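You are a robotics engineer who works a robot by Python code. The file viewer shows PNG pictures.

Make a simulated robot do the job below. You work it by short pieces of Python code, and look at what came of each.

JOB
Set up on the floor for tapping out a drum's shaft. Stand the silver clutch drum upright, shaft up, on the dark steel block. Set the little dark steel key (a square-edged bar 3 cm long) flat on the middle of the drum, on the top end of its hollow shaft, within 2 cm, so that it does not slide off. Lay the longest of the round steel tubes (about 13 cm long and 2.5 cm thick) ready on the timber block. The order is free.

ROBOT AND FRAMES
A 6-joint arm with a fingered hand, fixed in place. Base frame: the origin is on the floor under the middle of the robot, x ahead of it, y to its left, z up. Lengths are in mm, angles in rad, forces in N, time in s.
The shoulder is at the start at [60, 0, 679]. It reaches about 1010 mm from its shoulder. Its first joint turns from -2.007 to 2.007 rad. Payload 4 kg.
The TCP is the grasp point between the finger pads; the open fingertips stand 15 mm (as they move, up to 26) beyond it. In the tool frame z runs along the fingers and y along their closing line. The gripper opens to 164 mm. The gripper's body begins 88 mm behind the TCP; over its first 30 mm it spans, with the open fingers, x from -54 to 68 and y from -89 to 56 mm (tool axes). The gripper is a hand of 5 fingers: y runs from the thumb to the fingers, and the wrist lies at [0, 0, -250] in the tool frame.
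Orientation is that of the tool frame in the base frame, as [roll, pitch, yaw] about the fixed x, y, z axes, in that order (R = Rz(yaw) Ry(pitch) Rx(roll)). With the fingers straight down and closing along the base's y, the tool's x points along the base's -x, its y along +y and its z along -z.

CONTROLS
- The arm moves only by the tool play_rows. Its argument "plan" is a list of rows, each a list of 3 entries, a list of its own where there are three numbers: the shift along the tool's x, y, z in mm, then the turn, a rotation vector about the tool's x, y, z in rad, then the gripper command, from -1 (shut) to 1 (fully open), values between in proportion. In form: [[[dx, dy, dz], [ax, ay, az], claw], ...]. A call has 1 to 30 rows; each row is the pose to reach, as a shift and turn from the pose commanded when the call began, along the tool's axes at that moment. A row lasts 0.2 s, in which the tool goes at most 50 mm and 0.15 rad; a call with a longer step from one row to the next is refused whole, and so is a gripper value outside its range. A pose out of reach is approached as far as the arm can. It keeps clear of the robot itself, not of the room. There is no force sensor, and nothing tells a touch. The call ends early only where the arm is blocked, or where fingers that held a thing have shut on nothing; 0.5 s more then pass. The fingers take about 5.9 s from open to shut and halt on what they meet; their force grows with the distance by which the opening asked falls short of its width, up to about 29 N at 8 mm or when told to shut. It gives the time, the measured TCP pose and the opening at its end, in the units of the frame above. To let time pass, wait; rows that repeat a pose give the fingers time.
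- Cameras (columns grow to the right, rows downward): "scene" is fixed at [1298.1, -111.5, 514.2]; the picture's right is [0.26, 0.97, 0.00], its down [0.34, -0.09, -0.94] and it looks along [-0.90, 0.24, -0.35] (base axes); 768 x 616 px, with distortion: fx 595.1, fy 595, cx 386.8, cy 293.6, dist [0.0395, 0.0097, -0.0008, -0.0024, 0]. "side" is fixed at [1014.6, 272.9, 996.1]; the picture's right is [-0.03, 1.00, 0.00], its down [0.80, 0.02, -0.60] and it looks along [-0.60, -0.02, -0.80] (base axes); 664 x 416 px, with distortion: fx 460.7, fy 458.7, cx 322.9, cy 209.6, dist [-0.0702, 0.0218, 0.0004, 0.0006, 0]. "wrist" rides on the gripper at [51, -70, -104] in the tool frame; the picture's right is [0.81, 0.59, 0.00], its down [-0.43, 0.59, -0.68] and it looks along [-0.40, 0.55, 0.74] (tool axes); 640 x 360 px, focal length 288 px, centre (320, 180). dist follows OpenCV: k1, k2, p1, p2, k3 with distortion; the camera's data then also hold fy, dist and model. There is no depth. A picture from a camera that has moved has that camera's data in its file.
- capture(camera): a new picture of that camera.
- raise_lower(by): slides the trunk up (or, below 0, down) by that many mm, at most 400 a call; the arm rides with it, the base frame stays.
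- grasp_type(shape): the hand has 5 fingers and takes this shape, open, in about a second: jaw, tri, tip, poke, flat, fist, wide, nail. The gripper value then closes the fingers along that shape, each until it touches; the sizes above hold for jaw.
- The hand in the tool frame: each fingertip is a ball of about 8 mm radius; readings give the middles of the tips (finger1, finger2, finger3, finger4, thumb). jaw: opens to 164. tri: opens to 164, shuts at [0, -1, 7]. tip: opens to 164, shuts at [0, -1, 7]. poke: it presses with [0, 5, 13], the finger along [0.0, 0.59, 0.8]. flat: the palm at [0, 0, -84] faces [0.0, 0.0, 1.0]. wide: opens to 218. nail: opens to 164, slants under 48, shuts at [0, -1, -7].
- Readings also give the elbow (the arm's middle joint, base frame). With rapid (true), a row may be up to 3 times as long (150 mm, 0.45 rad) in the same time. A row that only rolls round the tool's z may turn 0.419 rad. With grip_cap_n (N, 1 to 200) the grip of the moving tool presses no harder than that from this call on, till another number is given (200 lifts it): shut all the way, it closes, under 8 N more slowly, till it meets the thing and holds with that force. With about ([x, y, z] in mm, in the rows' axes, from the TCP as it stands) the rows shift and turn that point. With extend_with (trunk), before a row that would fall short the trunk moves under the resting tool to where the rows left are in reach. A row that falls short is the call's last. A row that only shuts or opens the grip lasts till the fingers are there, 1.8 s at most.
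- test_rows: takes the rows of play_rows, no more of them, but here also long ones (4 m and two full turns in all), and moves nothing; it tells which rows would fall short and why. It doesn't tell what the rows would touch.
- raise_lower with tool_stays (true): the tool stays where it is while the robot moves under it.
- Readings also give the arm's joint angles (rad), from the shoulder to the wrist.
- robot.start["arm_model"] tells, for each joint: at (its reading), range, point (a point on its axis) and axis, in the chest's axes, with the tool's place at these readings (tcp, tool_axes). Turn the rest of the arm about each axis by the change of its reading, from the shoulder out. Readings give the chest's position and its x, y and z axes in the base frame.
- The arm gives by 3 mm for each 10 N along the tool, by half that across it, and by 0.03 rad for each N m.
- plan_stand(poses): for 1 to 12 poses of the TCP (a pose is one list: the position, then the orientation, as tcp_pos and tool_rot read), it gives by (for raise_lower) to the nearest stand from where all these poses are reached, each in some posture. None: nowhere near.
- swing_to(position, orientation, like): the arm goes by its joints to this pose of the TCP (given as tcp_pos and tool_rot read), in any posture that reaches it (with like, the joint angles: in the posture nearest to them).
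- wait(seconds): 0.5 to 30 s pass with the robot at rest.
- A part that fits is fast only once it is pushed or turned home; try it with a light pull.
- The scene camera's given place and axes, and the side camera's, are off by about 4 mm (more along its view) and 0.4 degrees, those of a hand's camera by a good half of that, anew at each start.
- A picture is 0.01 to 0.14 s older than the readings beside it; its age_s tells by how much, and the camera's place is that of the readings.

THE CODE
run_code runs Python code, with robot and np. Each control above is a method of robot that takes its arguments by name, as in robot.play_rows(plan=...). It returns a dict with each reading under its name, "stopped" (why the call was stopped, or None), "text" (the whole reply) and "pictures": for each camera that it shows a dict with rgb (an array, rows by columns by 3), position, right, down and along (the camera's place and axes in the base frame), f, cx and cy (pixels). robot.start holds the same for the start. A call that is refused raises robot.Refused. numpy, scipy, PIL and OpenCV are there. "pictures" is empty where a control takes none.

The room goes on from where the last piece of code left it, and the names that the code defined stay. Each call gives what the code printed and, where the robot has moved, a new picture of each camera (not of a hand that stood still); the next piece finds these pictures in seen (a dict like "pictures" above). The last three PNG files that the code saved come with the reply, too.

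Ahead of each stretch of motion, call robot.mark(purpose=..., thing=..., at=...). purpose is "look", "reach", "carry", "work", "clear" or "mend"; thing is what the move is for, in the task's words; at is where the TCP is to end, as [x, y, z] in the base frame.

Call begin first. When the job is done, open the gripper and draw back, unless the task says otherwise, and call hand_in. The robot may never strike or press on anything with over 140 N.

Request:
begin()

```text
The code runs in /workdir/runs/start0.
t: 0.0
tcp_pos: [503.1, 319.5, 330.8]
tool_rot: [-3.141, 0.0, 3.141]
grip_width: 163.8
shape: jaw
fingertips: [[85.4, -28.3, 7.0], [53.2, 73.1, 6.8], [-52.3, 73.3, 6.7], [-85.1, -28.2, 7.2], [-0.1, -89.8, 7.6]]
joint angles: [-0.625, 0.817, 0.0, 1.721, 0.002, 0.604, -0.946]
elbow: [291.1, 166.5, 894.6]
trunk travel left (down, up): [-207.0, 783.0]
chest position: [0.9, 1.0, 679.2]
chest axes: [[1.0, 0.0, -0.0015], [0.0, 1.0, -0.0022], [0.0015, 0.0022, 1.0]]
at 0 s; pictures: scene, wrist, side
```

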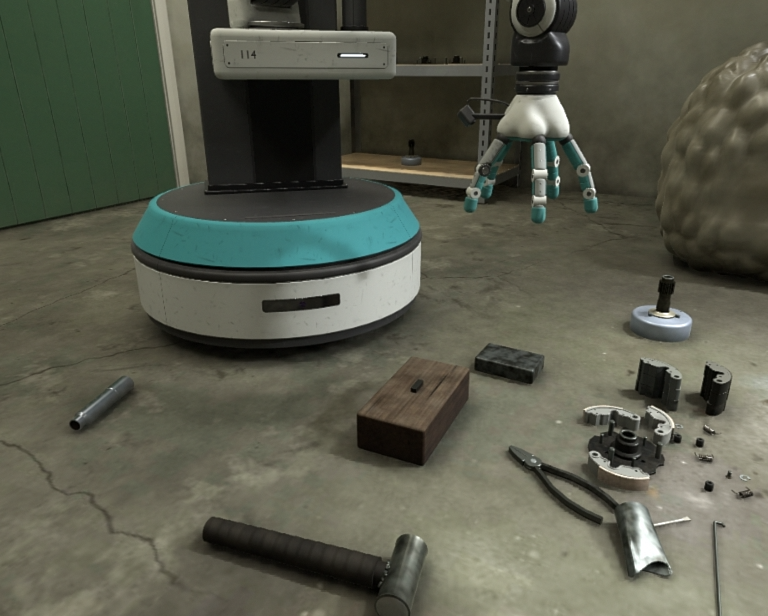

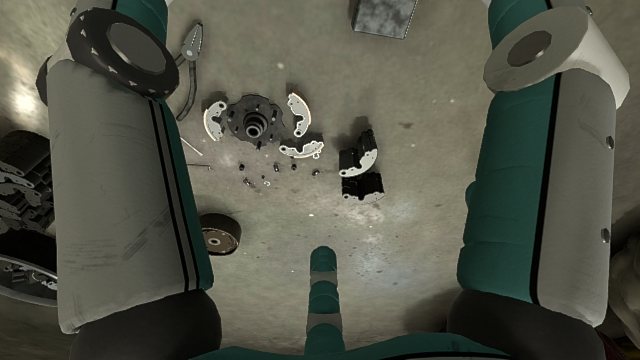

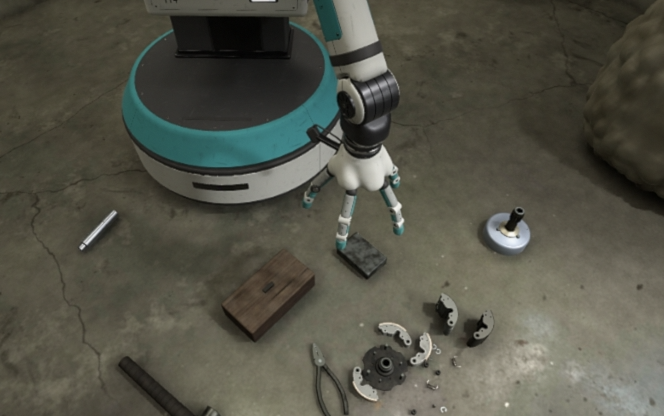

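```python
import cv2, json
from PIL import Image
S=robot.start
print({k:v for k,v in S.items() if k not in('pictures','text')})
for c,p in S['pictures'].items():
    print(c,{k:v for k,v in p.items() if k!='rgb'})
P0=S['pictures']
def crop(p,x0,y0,x1,y1,s,name):
    im=p['rgb'][y0:y1,x0:x1]
    im=cv2.resize(np.ascontiguousarray(im),None,fx=s,fy=s,interpolation=cv2.INTER_CUBIC)
    Image.fromarray(im).save(name)
crop(P0['scene'],0,0,768,616,2,'a.png')
crop(P0['side'],0,0,664,416,2.3,'b.png')
crop(P0['wrist'],0,0,640,360,2.3,'c.png')
```

```text
{'stopped': None, 't': 0.0, 'tcp_pos': [503.1, 319.5, 330.8], 'tool_rot': [-3.141, 0.0, 3.141], 'grip_width': 163.8, 'shape': 'jaw', 'fingertips': [[85.4, -28.3, 7.0], [53.2, 73.1, 6.8], [-52.3, 73.3, 6.7], [-85.1, -28.2, 7.2], [-0.1, -89.8, 7.6]], 'joint angles': [-0.625, 0.817, 0.0, 1.721, 0.002, 0.604, -0.946], 'elbow': [291.1, 166.5, 894.6], 'trunk travel left (down, up)': [-207.0, 783.0], 'chest position': [0.9, 1.0, 679.2], 'chest axes': [[1.0, 0.0, -0.0015], [0.0, 1.0, -0.0022], [0.0015, 0.0022, 1.0]], 'arm_model': {'at': [-0.62518, 0.81594, 0.0, 1.72107, 0.00105, 0.60353, -0.94649], 'range': [[-1.95477, 1.95477], [-0.31416, 2.70526], [0.0, 0.0], [0.03491, 2.56563], [-2.86234, 2.86234], [-1.41372, 1.41372], [-3.00197, 3.00197]], 'point': [[59.2, -1.2, -99.6], [59.0, -1.5, 0.4], [121.4, 43.5, 73.1], [288.7, 164.1, 214.4], [374.4, 226.0, 130.4], [501.4, 317.9, -95.4], [501.6, 318.2, -165.4]], 'axis': [[0.0015, 0.0022, -1.0], [-0.5852, 0.8109, 0.0009], [0.0, 0.0, 0.0], [-0.5852, 0.8109, 0.0009], [0.4621, 0.3344, -0.8214], [-0.5845, 0.8114, 0.0015], [0.0019, 0.0032, -1.0]], 'slides': [False, False, False, False, False, False, False], 'tcp': [501.9, 318.7, -345.4], 'tool_axes': [[-1.0, 0.0, -0.0019], [0.0, 1.0, 0.0032], [0.0019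, 0.0032, -1.0]]}}
scene {'position': array([1298.1, -111.5,  514.2]), 'right': array([0.2614, 0.9652, 0.    ]), 'down': array([ 0.3385, -0.0917, -0.9365]), 'along': array([-0.9039,  0.2448, -0.3507]), 'f': 595.1, 'cx': 386.8, 'cy': 293.6, 'fy': 595.0, 'dist': array([ 0.0395,  0.0097, -0.0008, -0.0024,  0.    ]), 'model': 'radial', 'age_s': 0.045}
wrist {'position': array([452.7, 249.6, 434.6]), 'right': array([-8.090e-01,  5.879e-01,  7.000e-04]), 'down': array([0.4336, 0.596 , 0.6758]), 'along': array([ 0.3968,  0.547 , -0.737 ]), 'f': 288.4, 'cx': 320.0, 'cy': 180.0, 'age_s': 0.02}
side {'position': array([1014.6,  272.9,  996.1]), 'right': array([-0.0295,  0.9996,  0.    ]), 'down': array([ 0.8022,  0.0237, -0.5966]), 'along': array([-0.5963, -0.0176, -0.8026]), 'f': 460.7, 'cx': 322.9, 'cy': 209.6, 'fy': 458.7, 'dist': array([-0.0702,  0.0218,  0.0004,  0.0006,  0.    ]), 'model': 'radial', 'age_s': 0.046}
at 0 s; pictures: a.png, b.png, c.png
```

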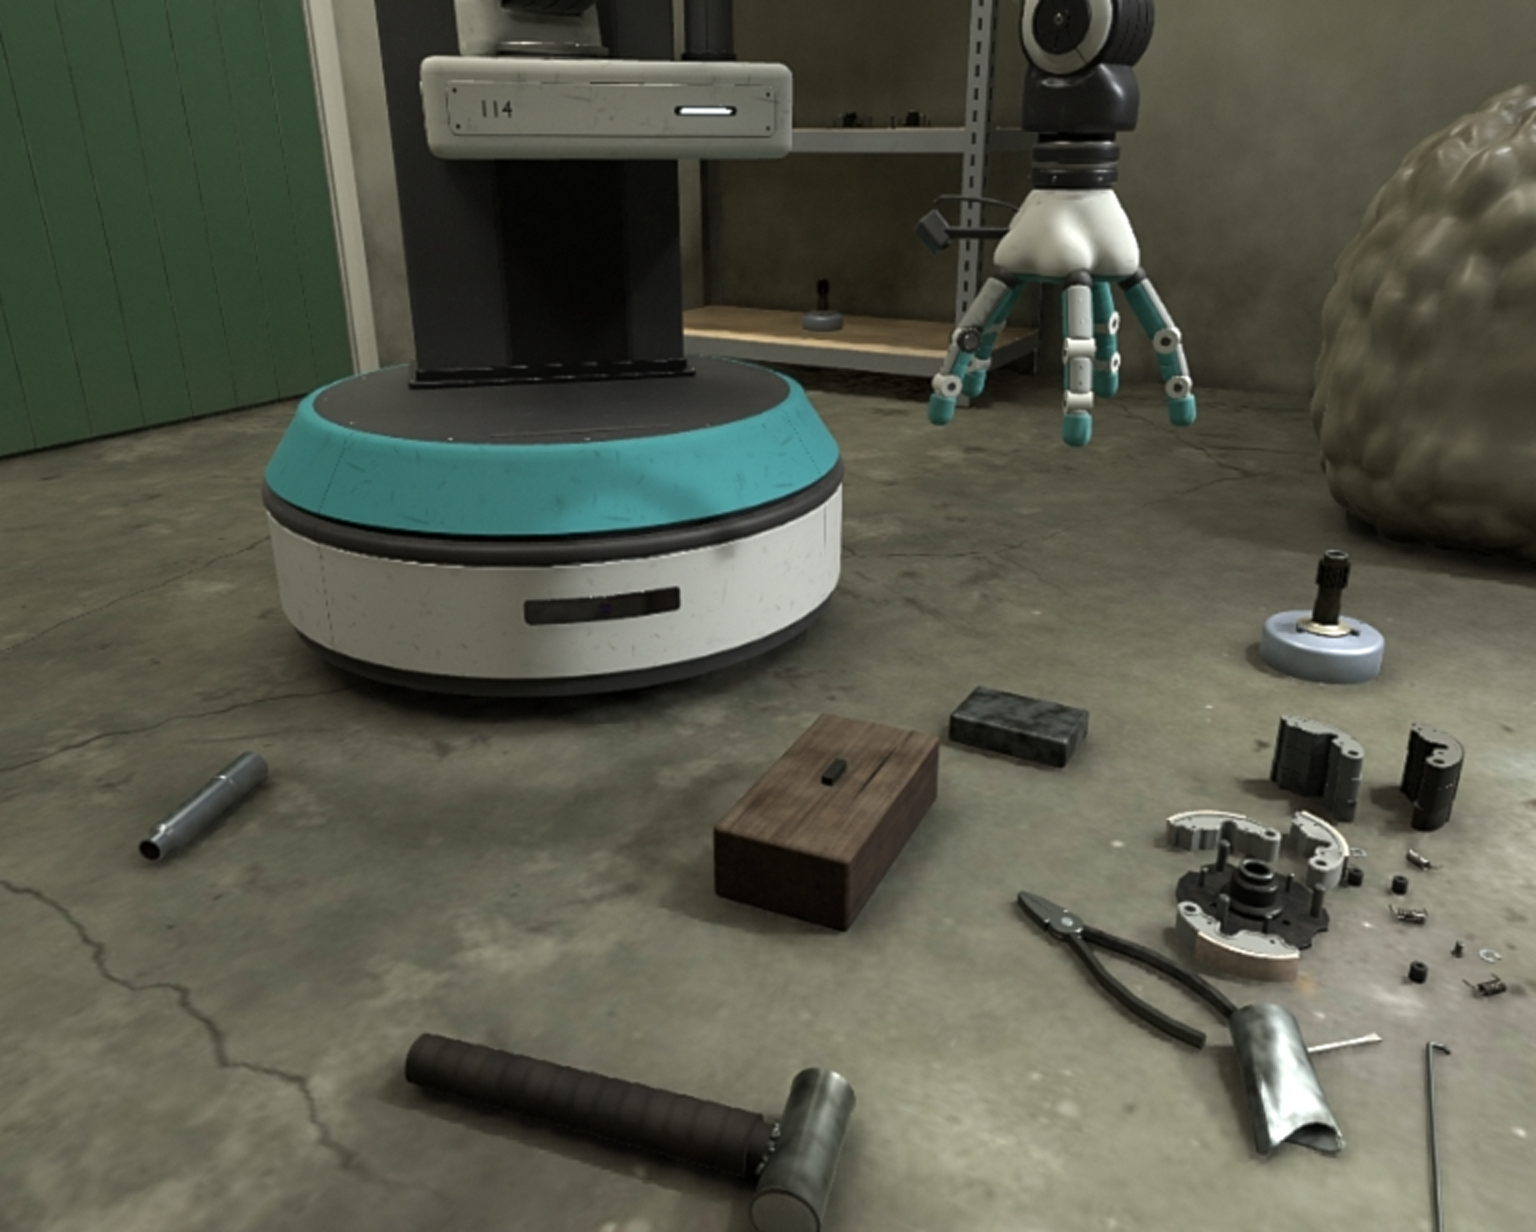

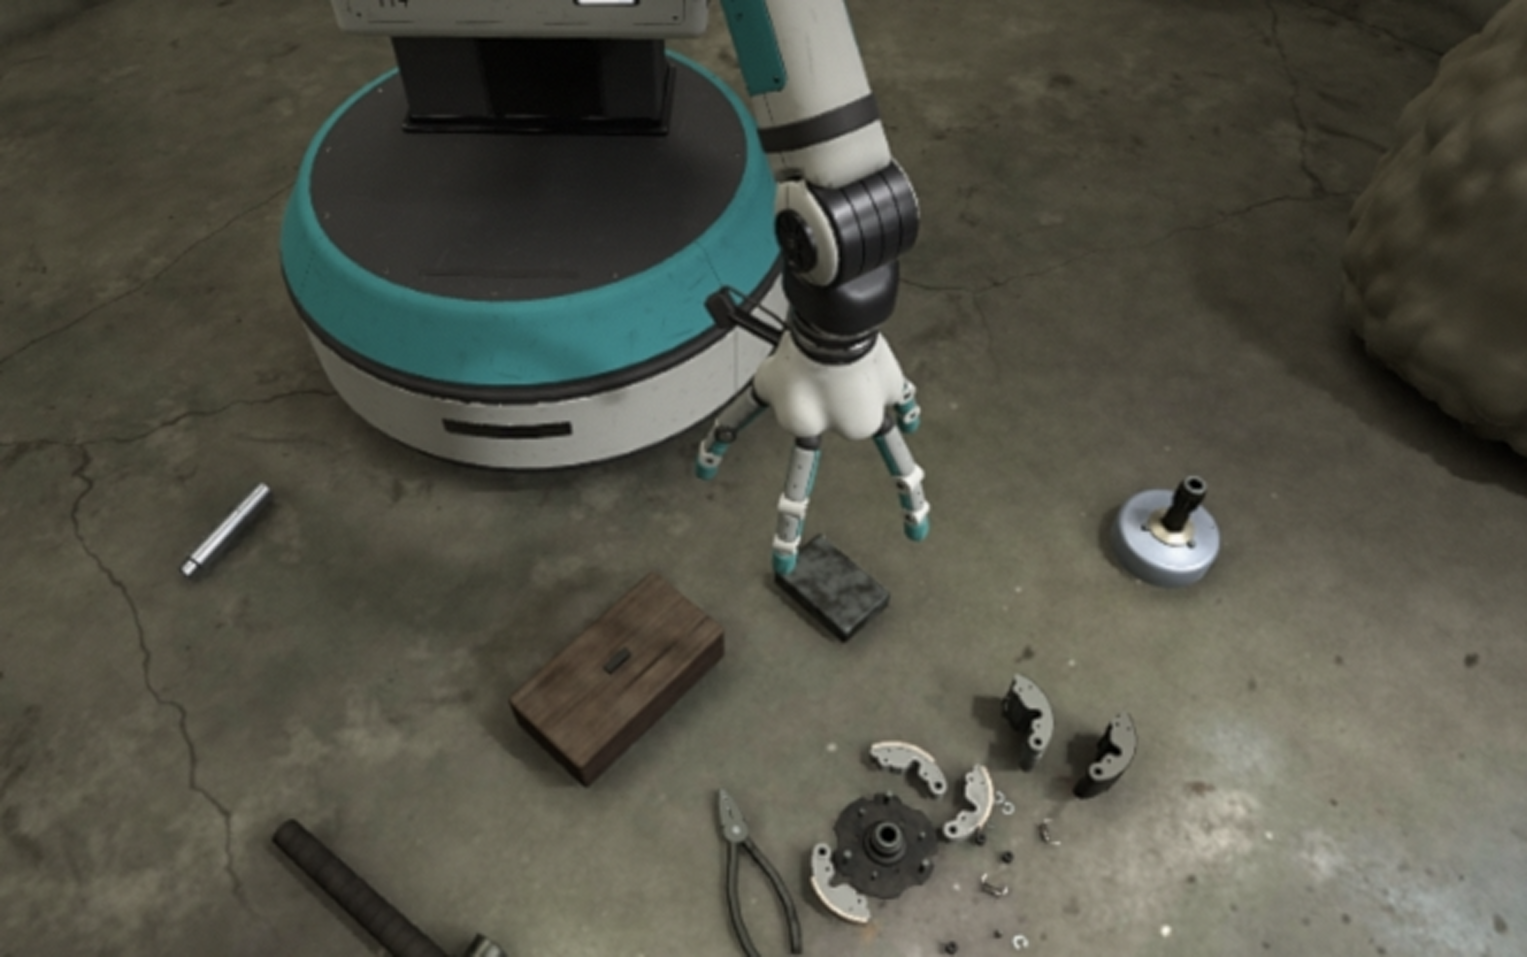

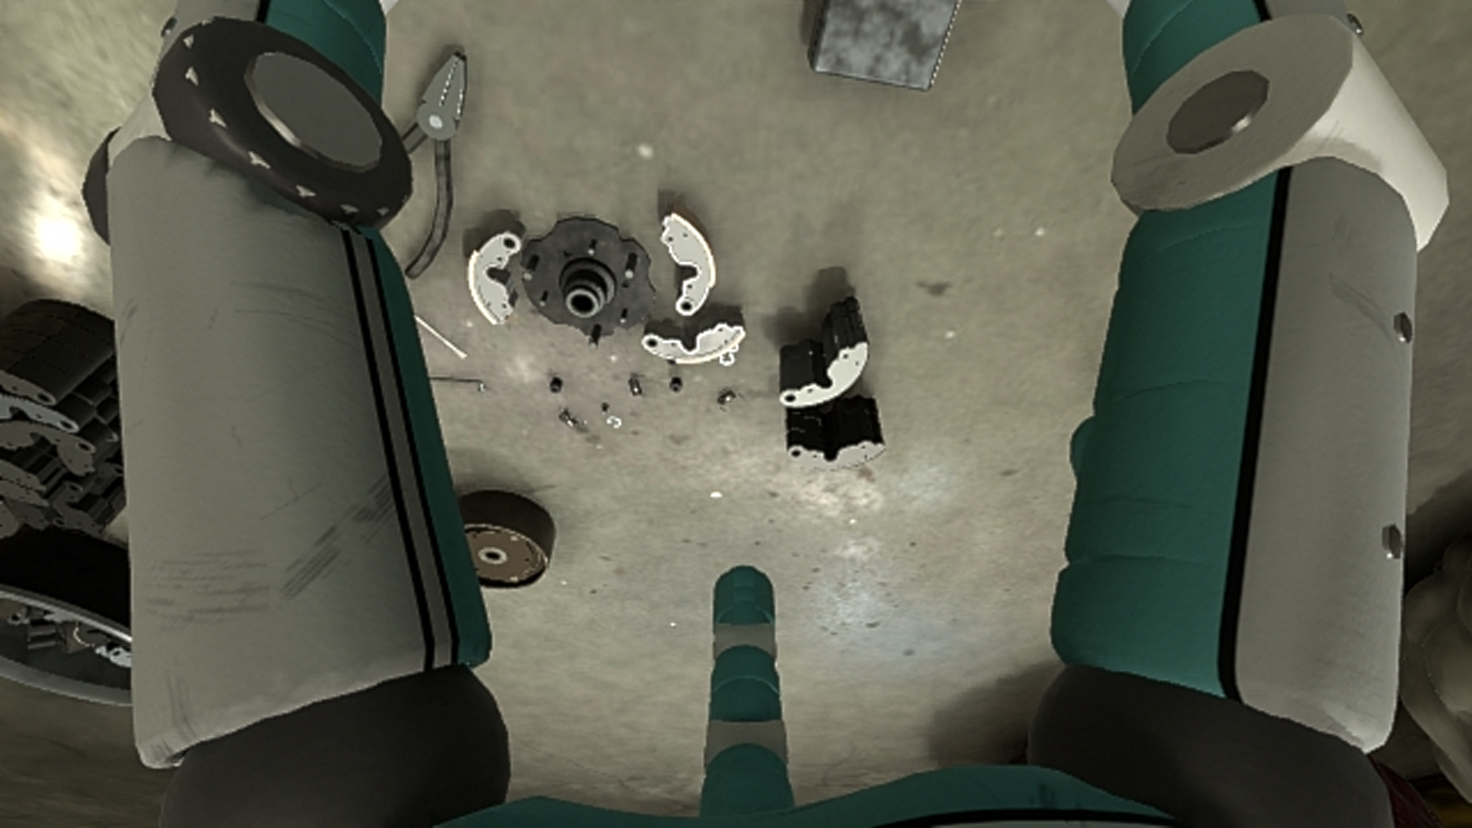

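```python
from scipy.spatial.transform import Rotation as Rot
from scipy.optimize import least_squares
np.set_printoptions(precision=2,suppress=True)
def KD(p):
    K=np.array([[p['f'],0,p['cx']],[0,p.get('fy',p['f']),p['cy']],[0,0,1.]])
    return K,np.array(p.get('dist',np.zeros(5)),float)
def RC(p):
    M=np.array([p['right'],p['down'],p['along']],float)
    U,_,V=np.linalg.svd(M); return U@V
def ray(p,uv):
    K,D=KD(p); n=cv2.undistortPoints(np.array([[uv]],float),K,D)[0,0]
    d=RC(p).T@np.array([n[0],n[1],1.]); return np.array(p['position'],float),d/np.linalg.norm(d)
def onz(p,uv,z):
    o,d=ray(p,uv); return o+d*(z-o[2])/d[2]
def proj(p,X):
    K,D=KD(p); X=np.atleast_2d(np.array(X,float)); Xc=(X-p['position'])@RC(p).T
    return cv2.projectPoints(Xc,np.zeros(3),np.zeros(3),K,D)[0][:,0]
def tri(obs):
    A=np.zeros((3,3));b=np.zeros(3);rs=[]
    for p,uv in obs:
        o,d=ray(p,uv);M=np.eye(3)-np.outer(d,d);A+=M;b+=M@o;rs.append((o,M))
    X=np.linalg.solve(A,b);return X,[round(float(np.linalg.norm(M@(X-o))),1) for o,M in rs]
def zoom(p,x0,y0,x1,y1,s,name=None,pts=None,lines=None,gamma=1.0,step=10):
    im=np.ascontiguousarray(p['rgb'][y0:y1,x0:x1])
    im=(255*(im/255.)**gamma).astype(np.uint8)
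    im=cv2.resize(im,None,fx=s,fy=s,interpolation=cv2.INTER_CUBIC)
    T=lambda u,v:(int(round((u-x0+.5)*s-.5)),int(round((v-y0+.5)*s-.5)))
    for u in range((x0//step+1)*step,x1,step):
        a=T(u,y0)[0];cv2.line(im,(a,0),(a,8),(255,255,0),1);cv2.putText(im,str(u),(a-12,20),0,.4,(255,255,0),1)
    for v in range((y0//step+1)*step,y1,step):
        a=T(x0,v)[1];cv2.line(im,(0,a),(8,a),(255,255,0),1);cv2.putText(im,str(v),(10,a+4),0,.4,(255,255,0),1)
    for u in range((x0//step+1)*step,x1,step):
        for v in range((y0//step+1)*step,y1,step): cv2.circle(im,T(u,v),1,(255,255,0),-1)
    if pts is not None:
        for u,v in proj(p,pts): cv2.circle(im,T(u,v),2,(255,0,0),-1)
    if lines is not None:
        for L in lines:
            q=np.array([T(u,v) for u,v in proj(p,L)],np.int32);cv2.polylines(im,[q],False,(255,0,0),1,cv2.LINE_AA)
    if name: Image.fromarray(im).save(name)
    return im
def hcat(ims,name):
    h=max(i.shape[0] for i in ims)
    Image.fromarray(np.hstack([np.pad(i,((0,h-i.shape[0]),(0,4),(0,0))) for i in ims])).save(name)
sc,sd=P0['scene'],P0['side']
hcat([zoom(sc,620,265,705,350,9,gamma=.7),zoom(sd,470,195,545,270,10,gamma=.7)],'a.png')
hcat([zoom(sc,465,330,555,395,9,gamma=.6),zoom(sd,325,220,400,290,10,gamma=.6)],'b.png')
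hcat([zoom(sc,345,345,480,475,6,gamma=.7),zoom(sd,210,240,325,350,7,gamma=.7)],'c.png')
```

```text
at 0 s; pictures: a.png, b.png, c.png
```

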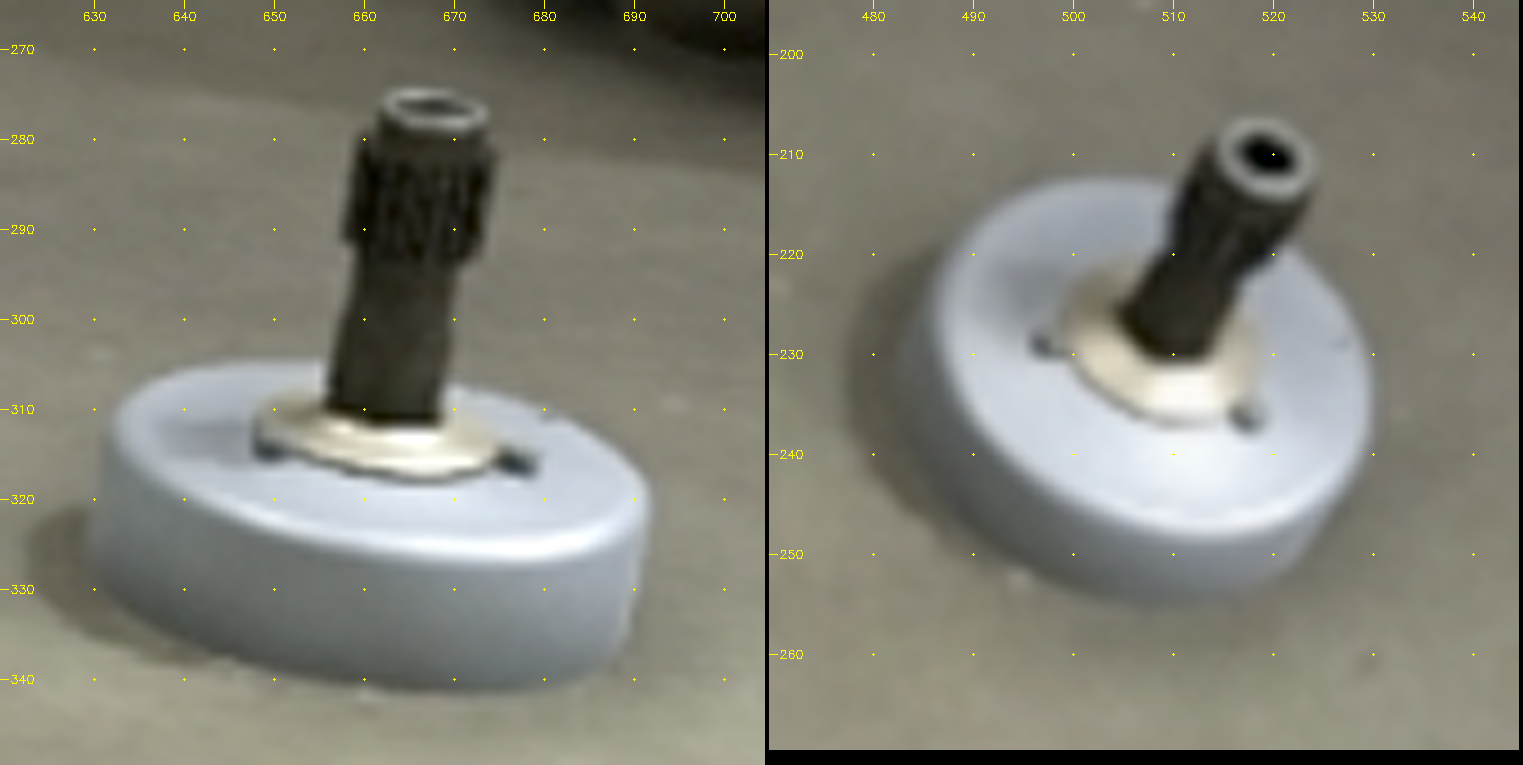

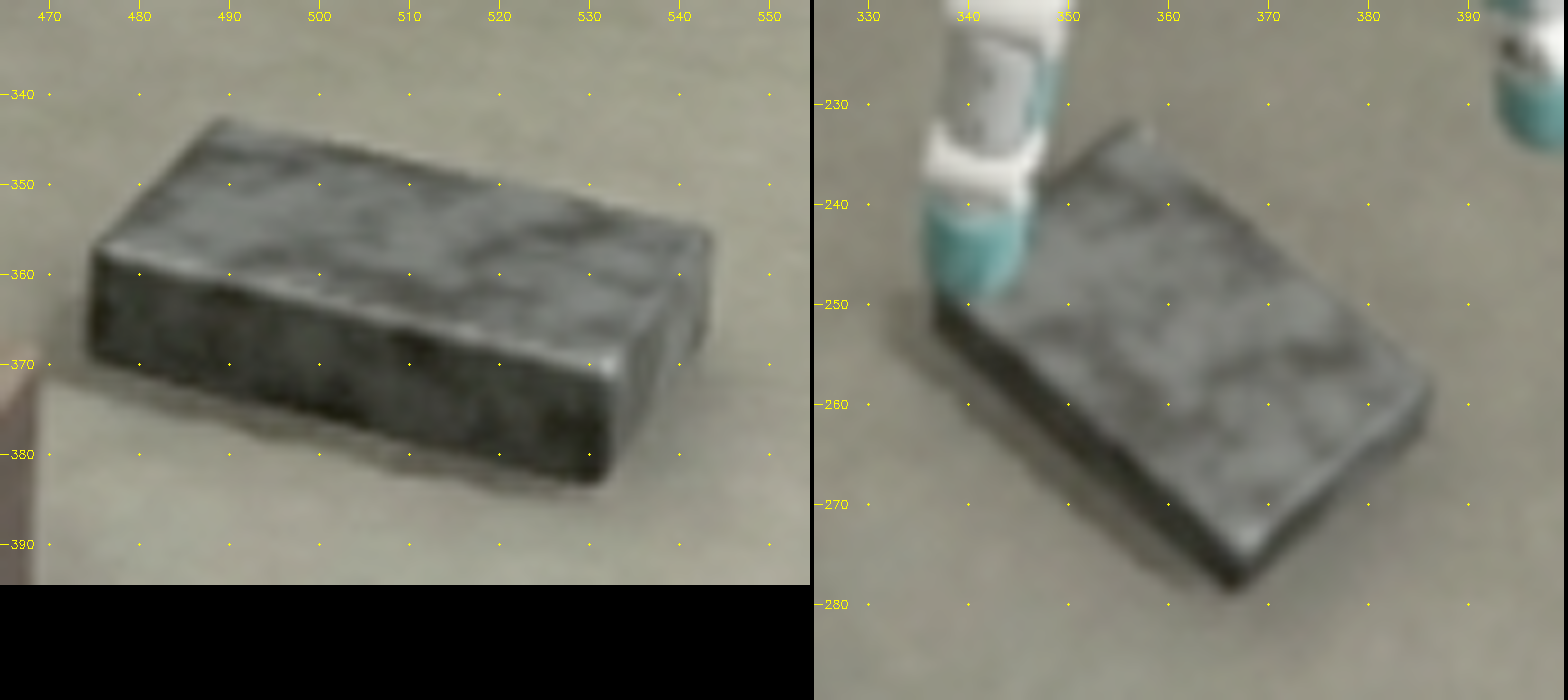

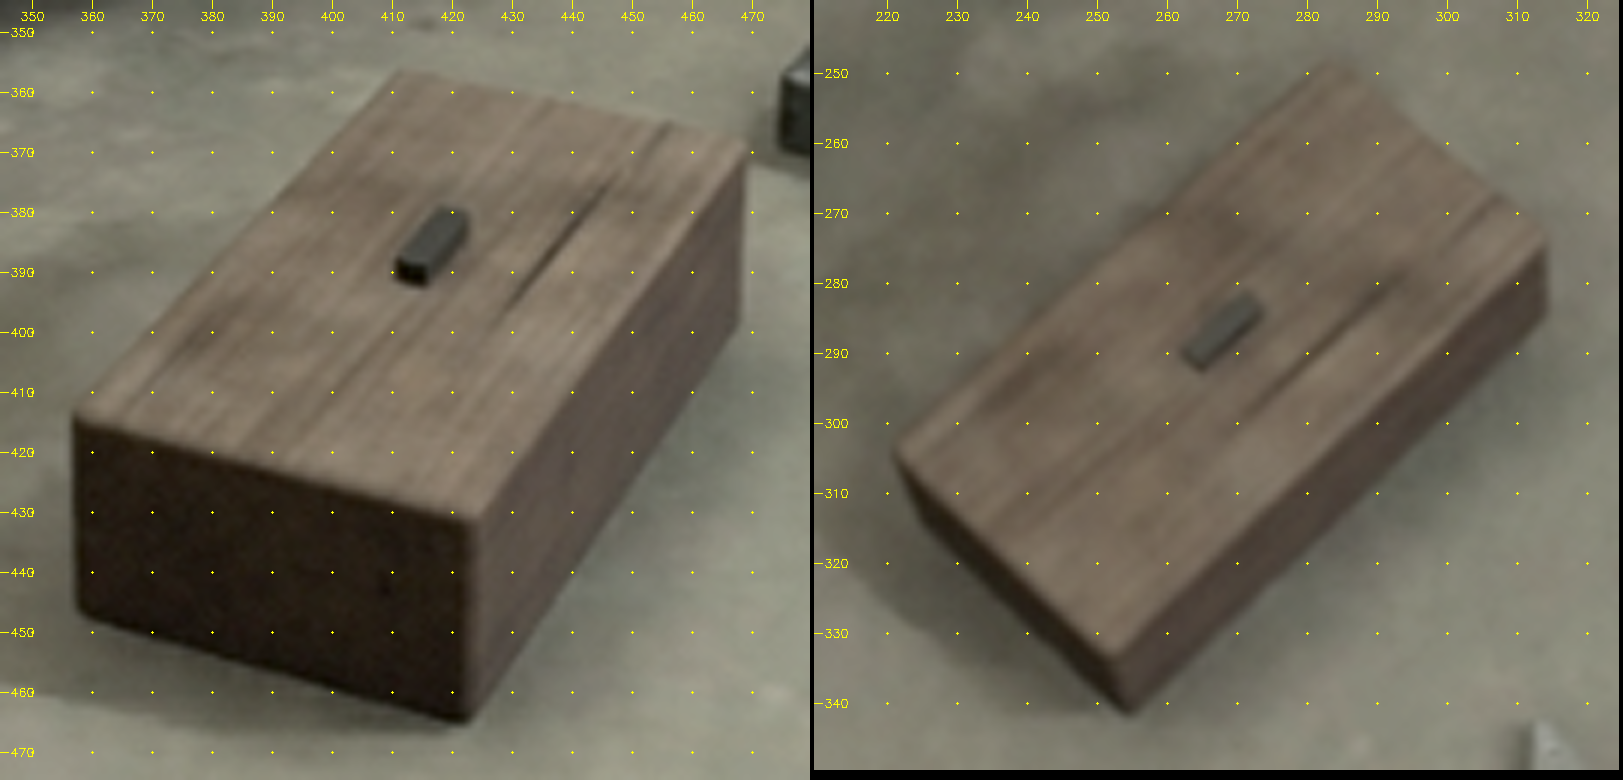

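```python
pairs={
'shafttop':((667.7,276.7),(519.2,210.2)),
'st_back':((488.8,342.7),(356.3,231.6)),
'st_right':((543.8,355),(386.6,257.5)),
'st_front':((532.5,370.3),(367.8,274.6)),
'st_front_b':((531,383.5),(366.8,279)),
'st_left_b':((474.3,369.3),(336.5,252.3)),
'tb_back':((411,356),(283.8,247.7)),
'tb_right':((469.3,368),(314.5,273.5)),
'tb_front':((424,431),(252.5,333.5)),
'tb_left':((356.7,413.5),(220.7,303.5)),
'tb_front_b':((422.5,465.7),(254.7,342)),
'tb_left_b':((357.7,447),(225,314)),
'tb_right_b':((468,398.5),(314.3,284.5)),
'key':((416.7,384.2),(267.8,286.2)),
}
for k,(a,b) in pairs.items(): print(k,*tri([(sc,a),(sd,b)]))
hcat([zoom(sc,60,365,145,440,9,gamma=.7),zoom(sd,70,200,130,260,12,gamma=.7)],'a.png')
def TR(r): return np.array(r['tcp_pos'],float),Rot.from_euler('xyz',r['tool_rot']).as_matrix()
def tips(r):
    p,R=TR(r); return p+np.array(r['fingertips'])@R.T
hcat([zoom(sc,455,160,610,235,6,pts=tips(S)),zoom(sd,295,160,415,260,6,pts=tips(S))],'b.png')
hcat([zoom(sc,600,490,700,590,8,gamma=.7),zoom(sc,400,370,435,400,20,gamma=.7)],'c.png')
```

```text
shafttop [358.95 719.37 129.15] [0.7, 0.7]
st_back [368.26 338.2   35.87] [0.7, 0.7]
st_right [442.79 410.57  36.88] [1.3, 1.3]
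st_front [490.28 363.55  36.59] [0.7, 0.7]
st_front_b [488.38 363.64  10.4 ] [1.2, 1.2]
st_left_b [415.38 289.96  10.62] [1.1, 1.1]
tb_back [438.61 163.23  64.58] [0.3, 0.3]
tb_right [507.41 239.4   66.6 ] [0.8, 0.8]
tb_front [653.83 113.96  63.64] [0.6, 0.6]
tb_left [587.65  36.22  63.78] [1.1, 1.1]
tb_front_b [652.64 112.52   8.46] [1.6, 1.6]
tb_left_b [588.51  36.45   9.08] [1.3, 1.3]
tb_right_b [507.67 238.86  11.33] [1.8, 1.8]
key [546.74 137.42  73.42] [1.3, 1.3]
at 0 s; pictures: a.png, b.png, c.png
```

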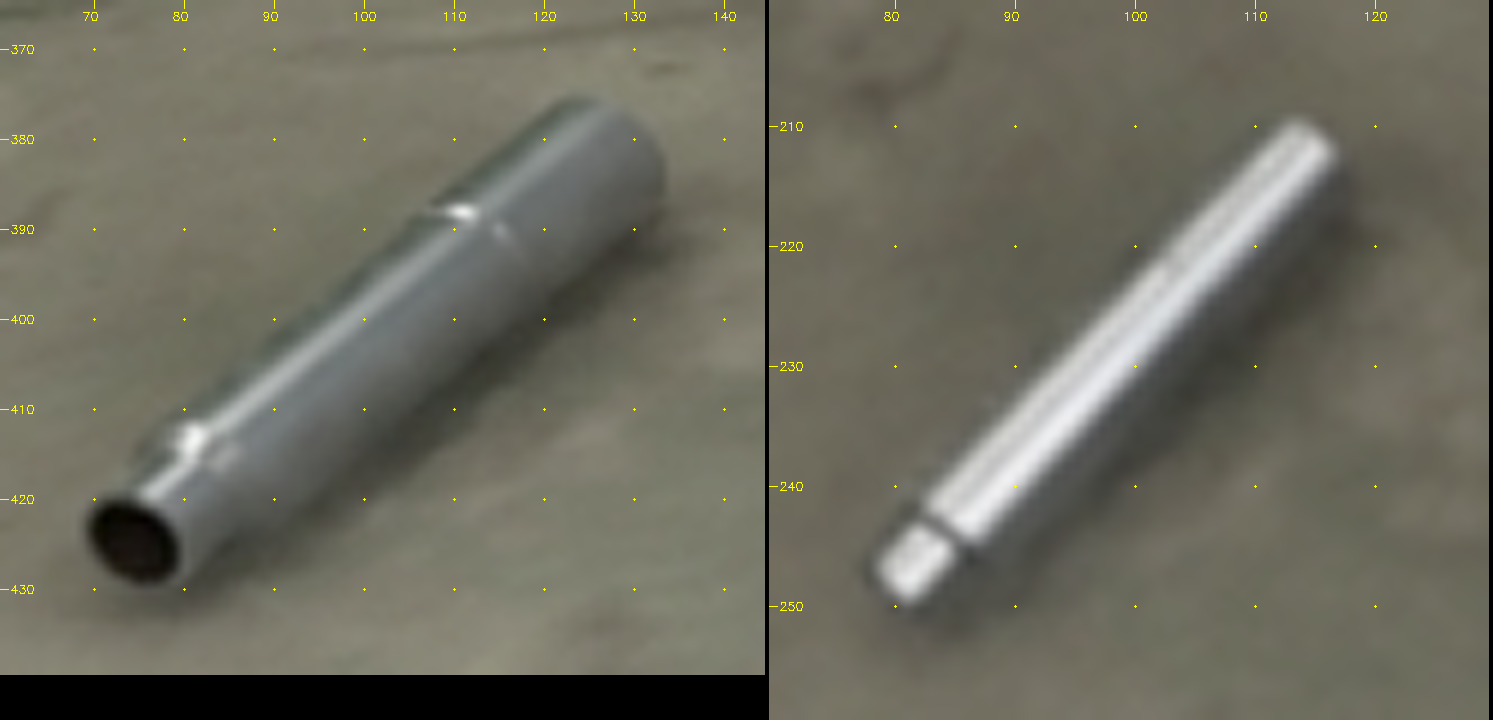

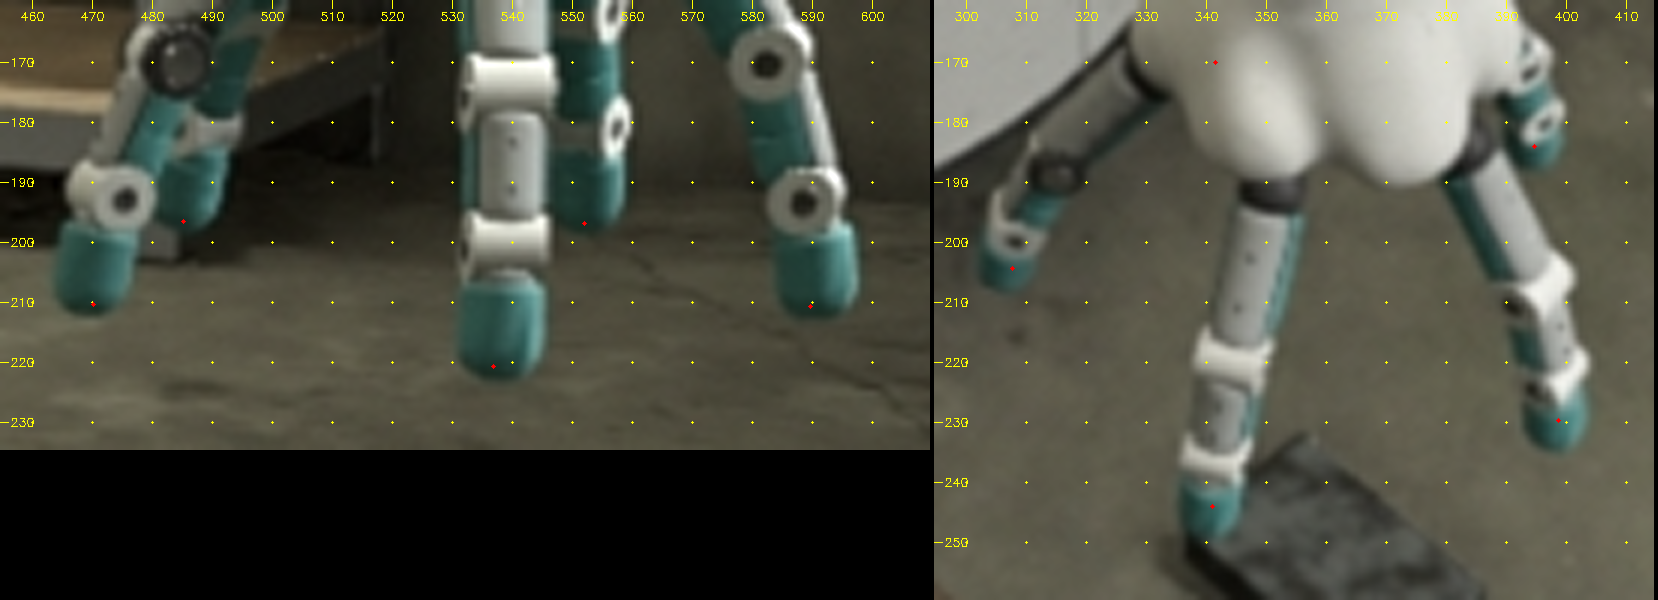

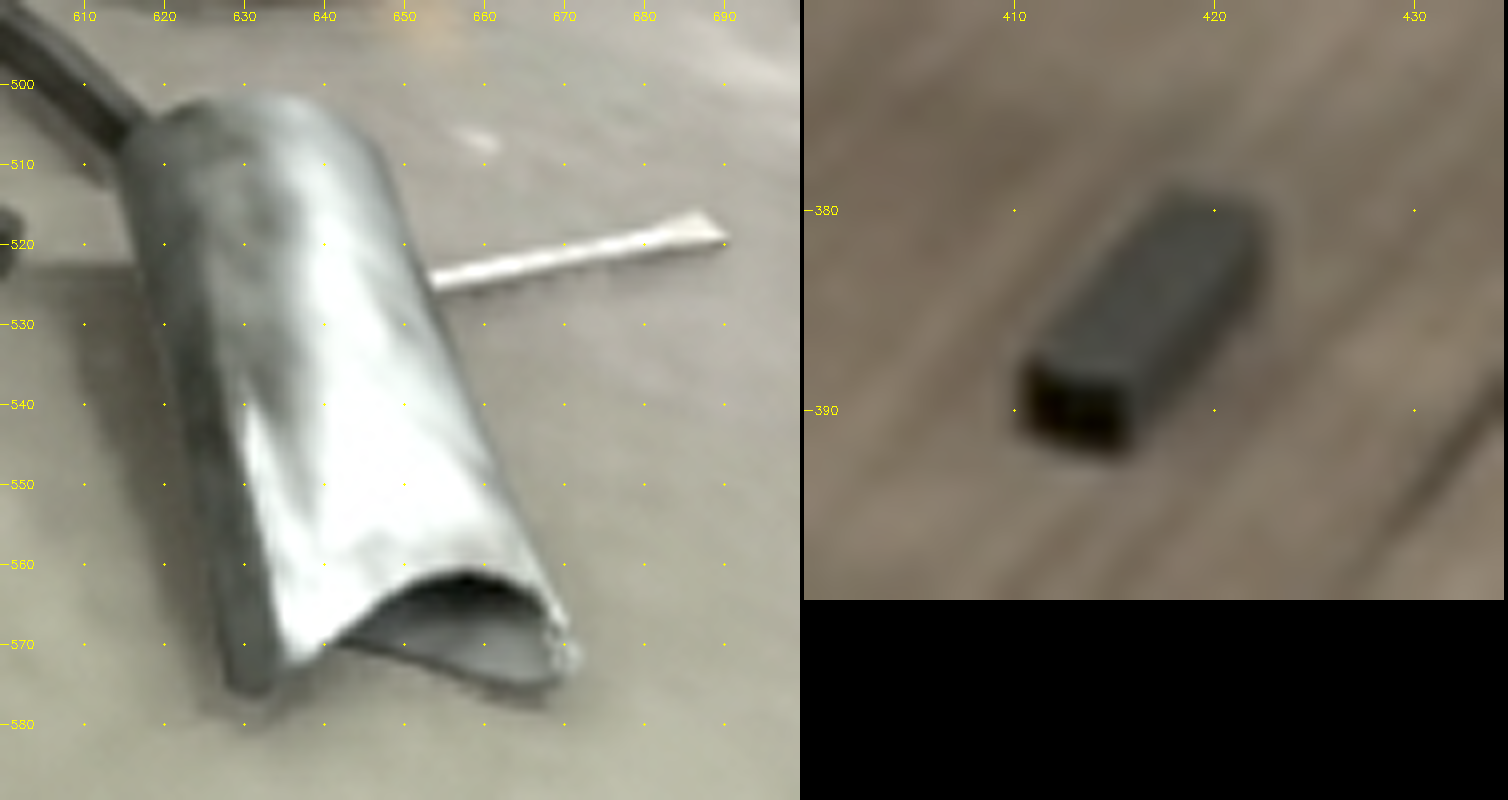

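```python
w0=P0['wrist']
zoom(sc,500,335,768,580,5,'a.png',step=20)
zoom(sd,300,240,600,416,5,'b.png',step=20)
zoom(w0,160,0,470,280,4,'c.png',step=20)
```

```text
at 0 s; pictures: a.png, b.png, c.png
```

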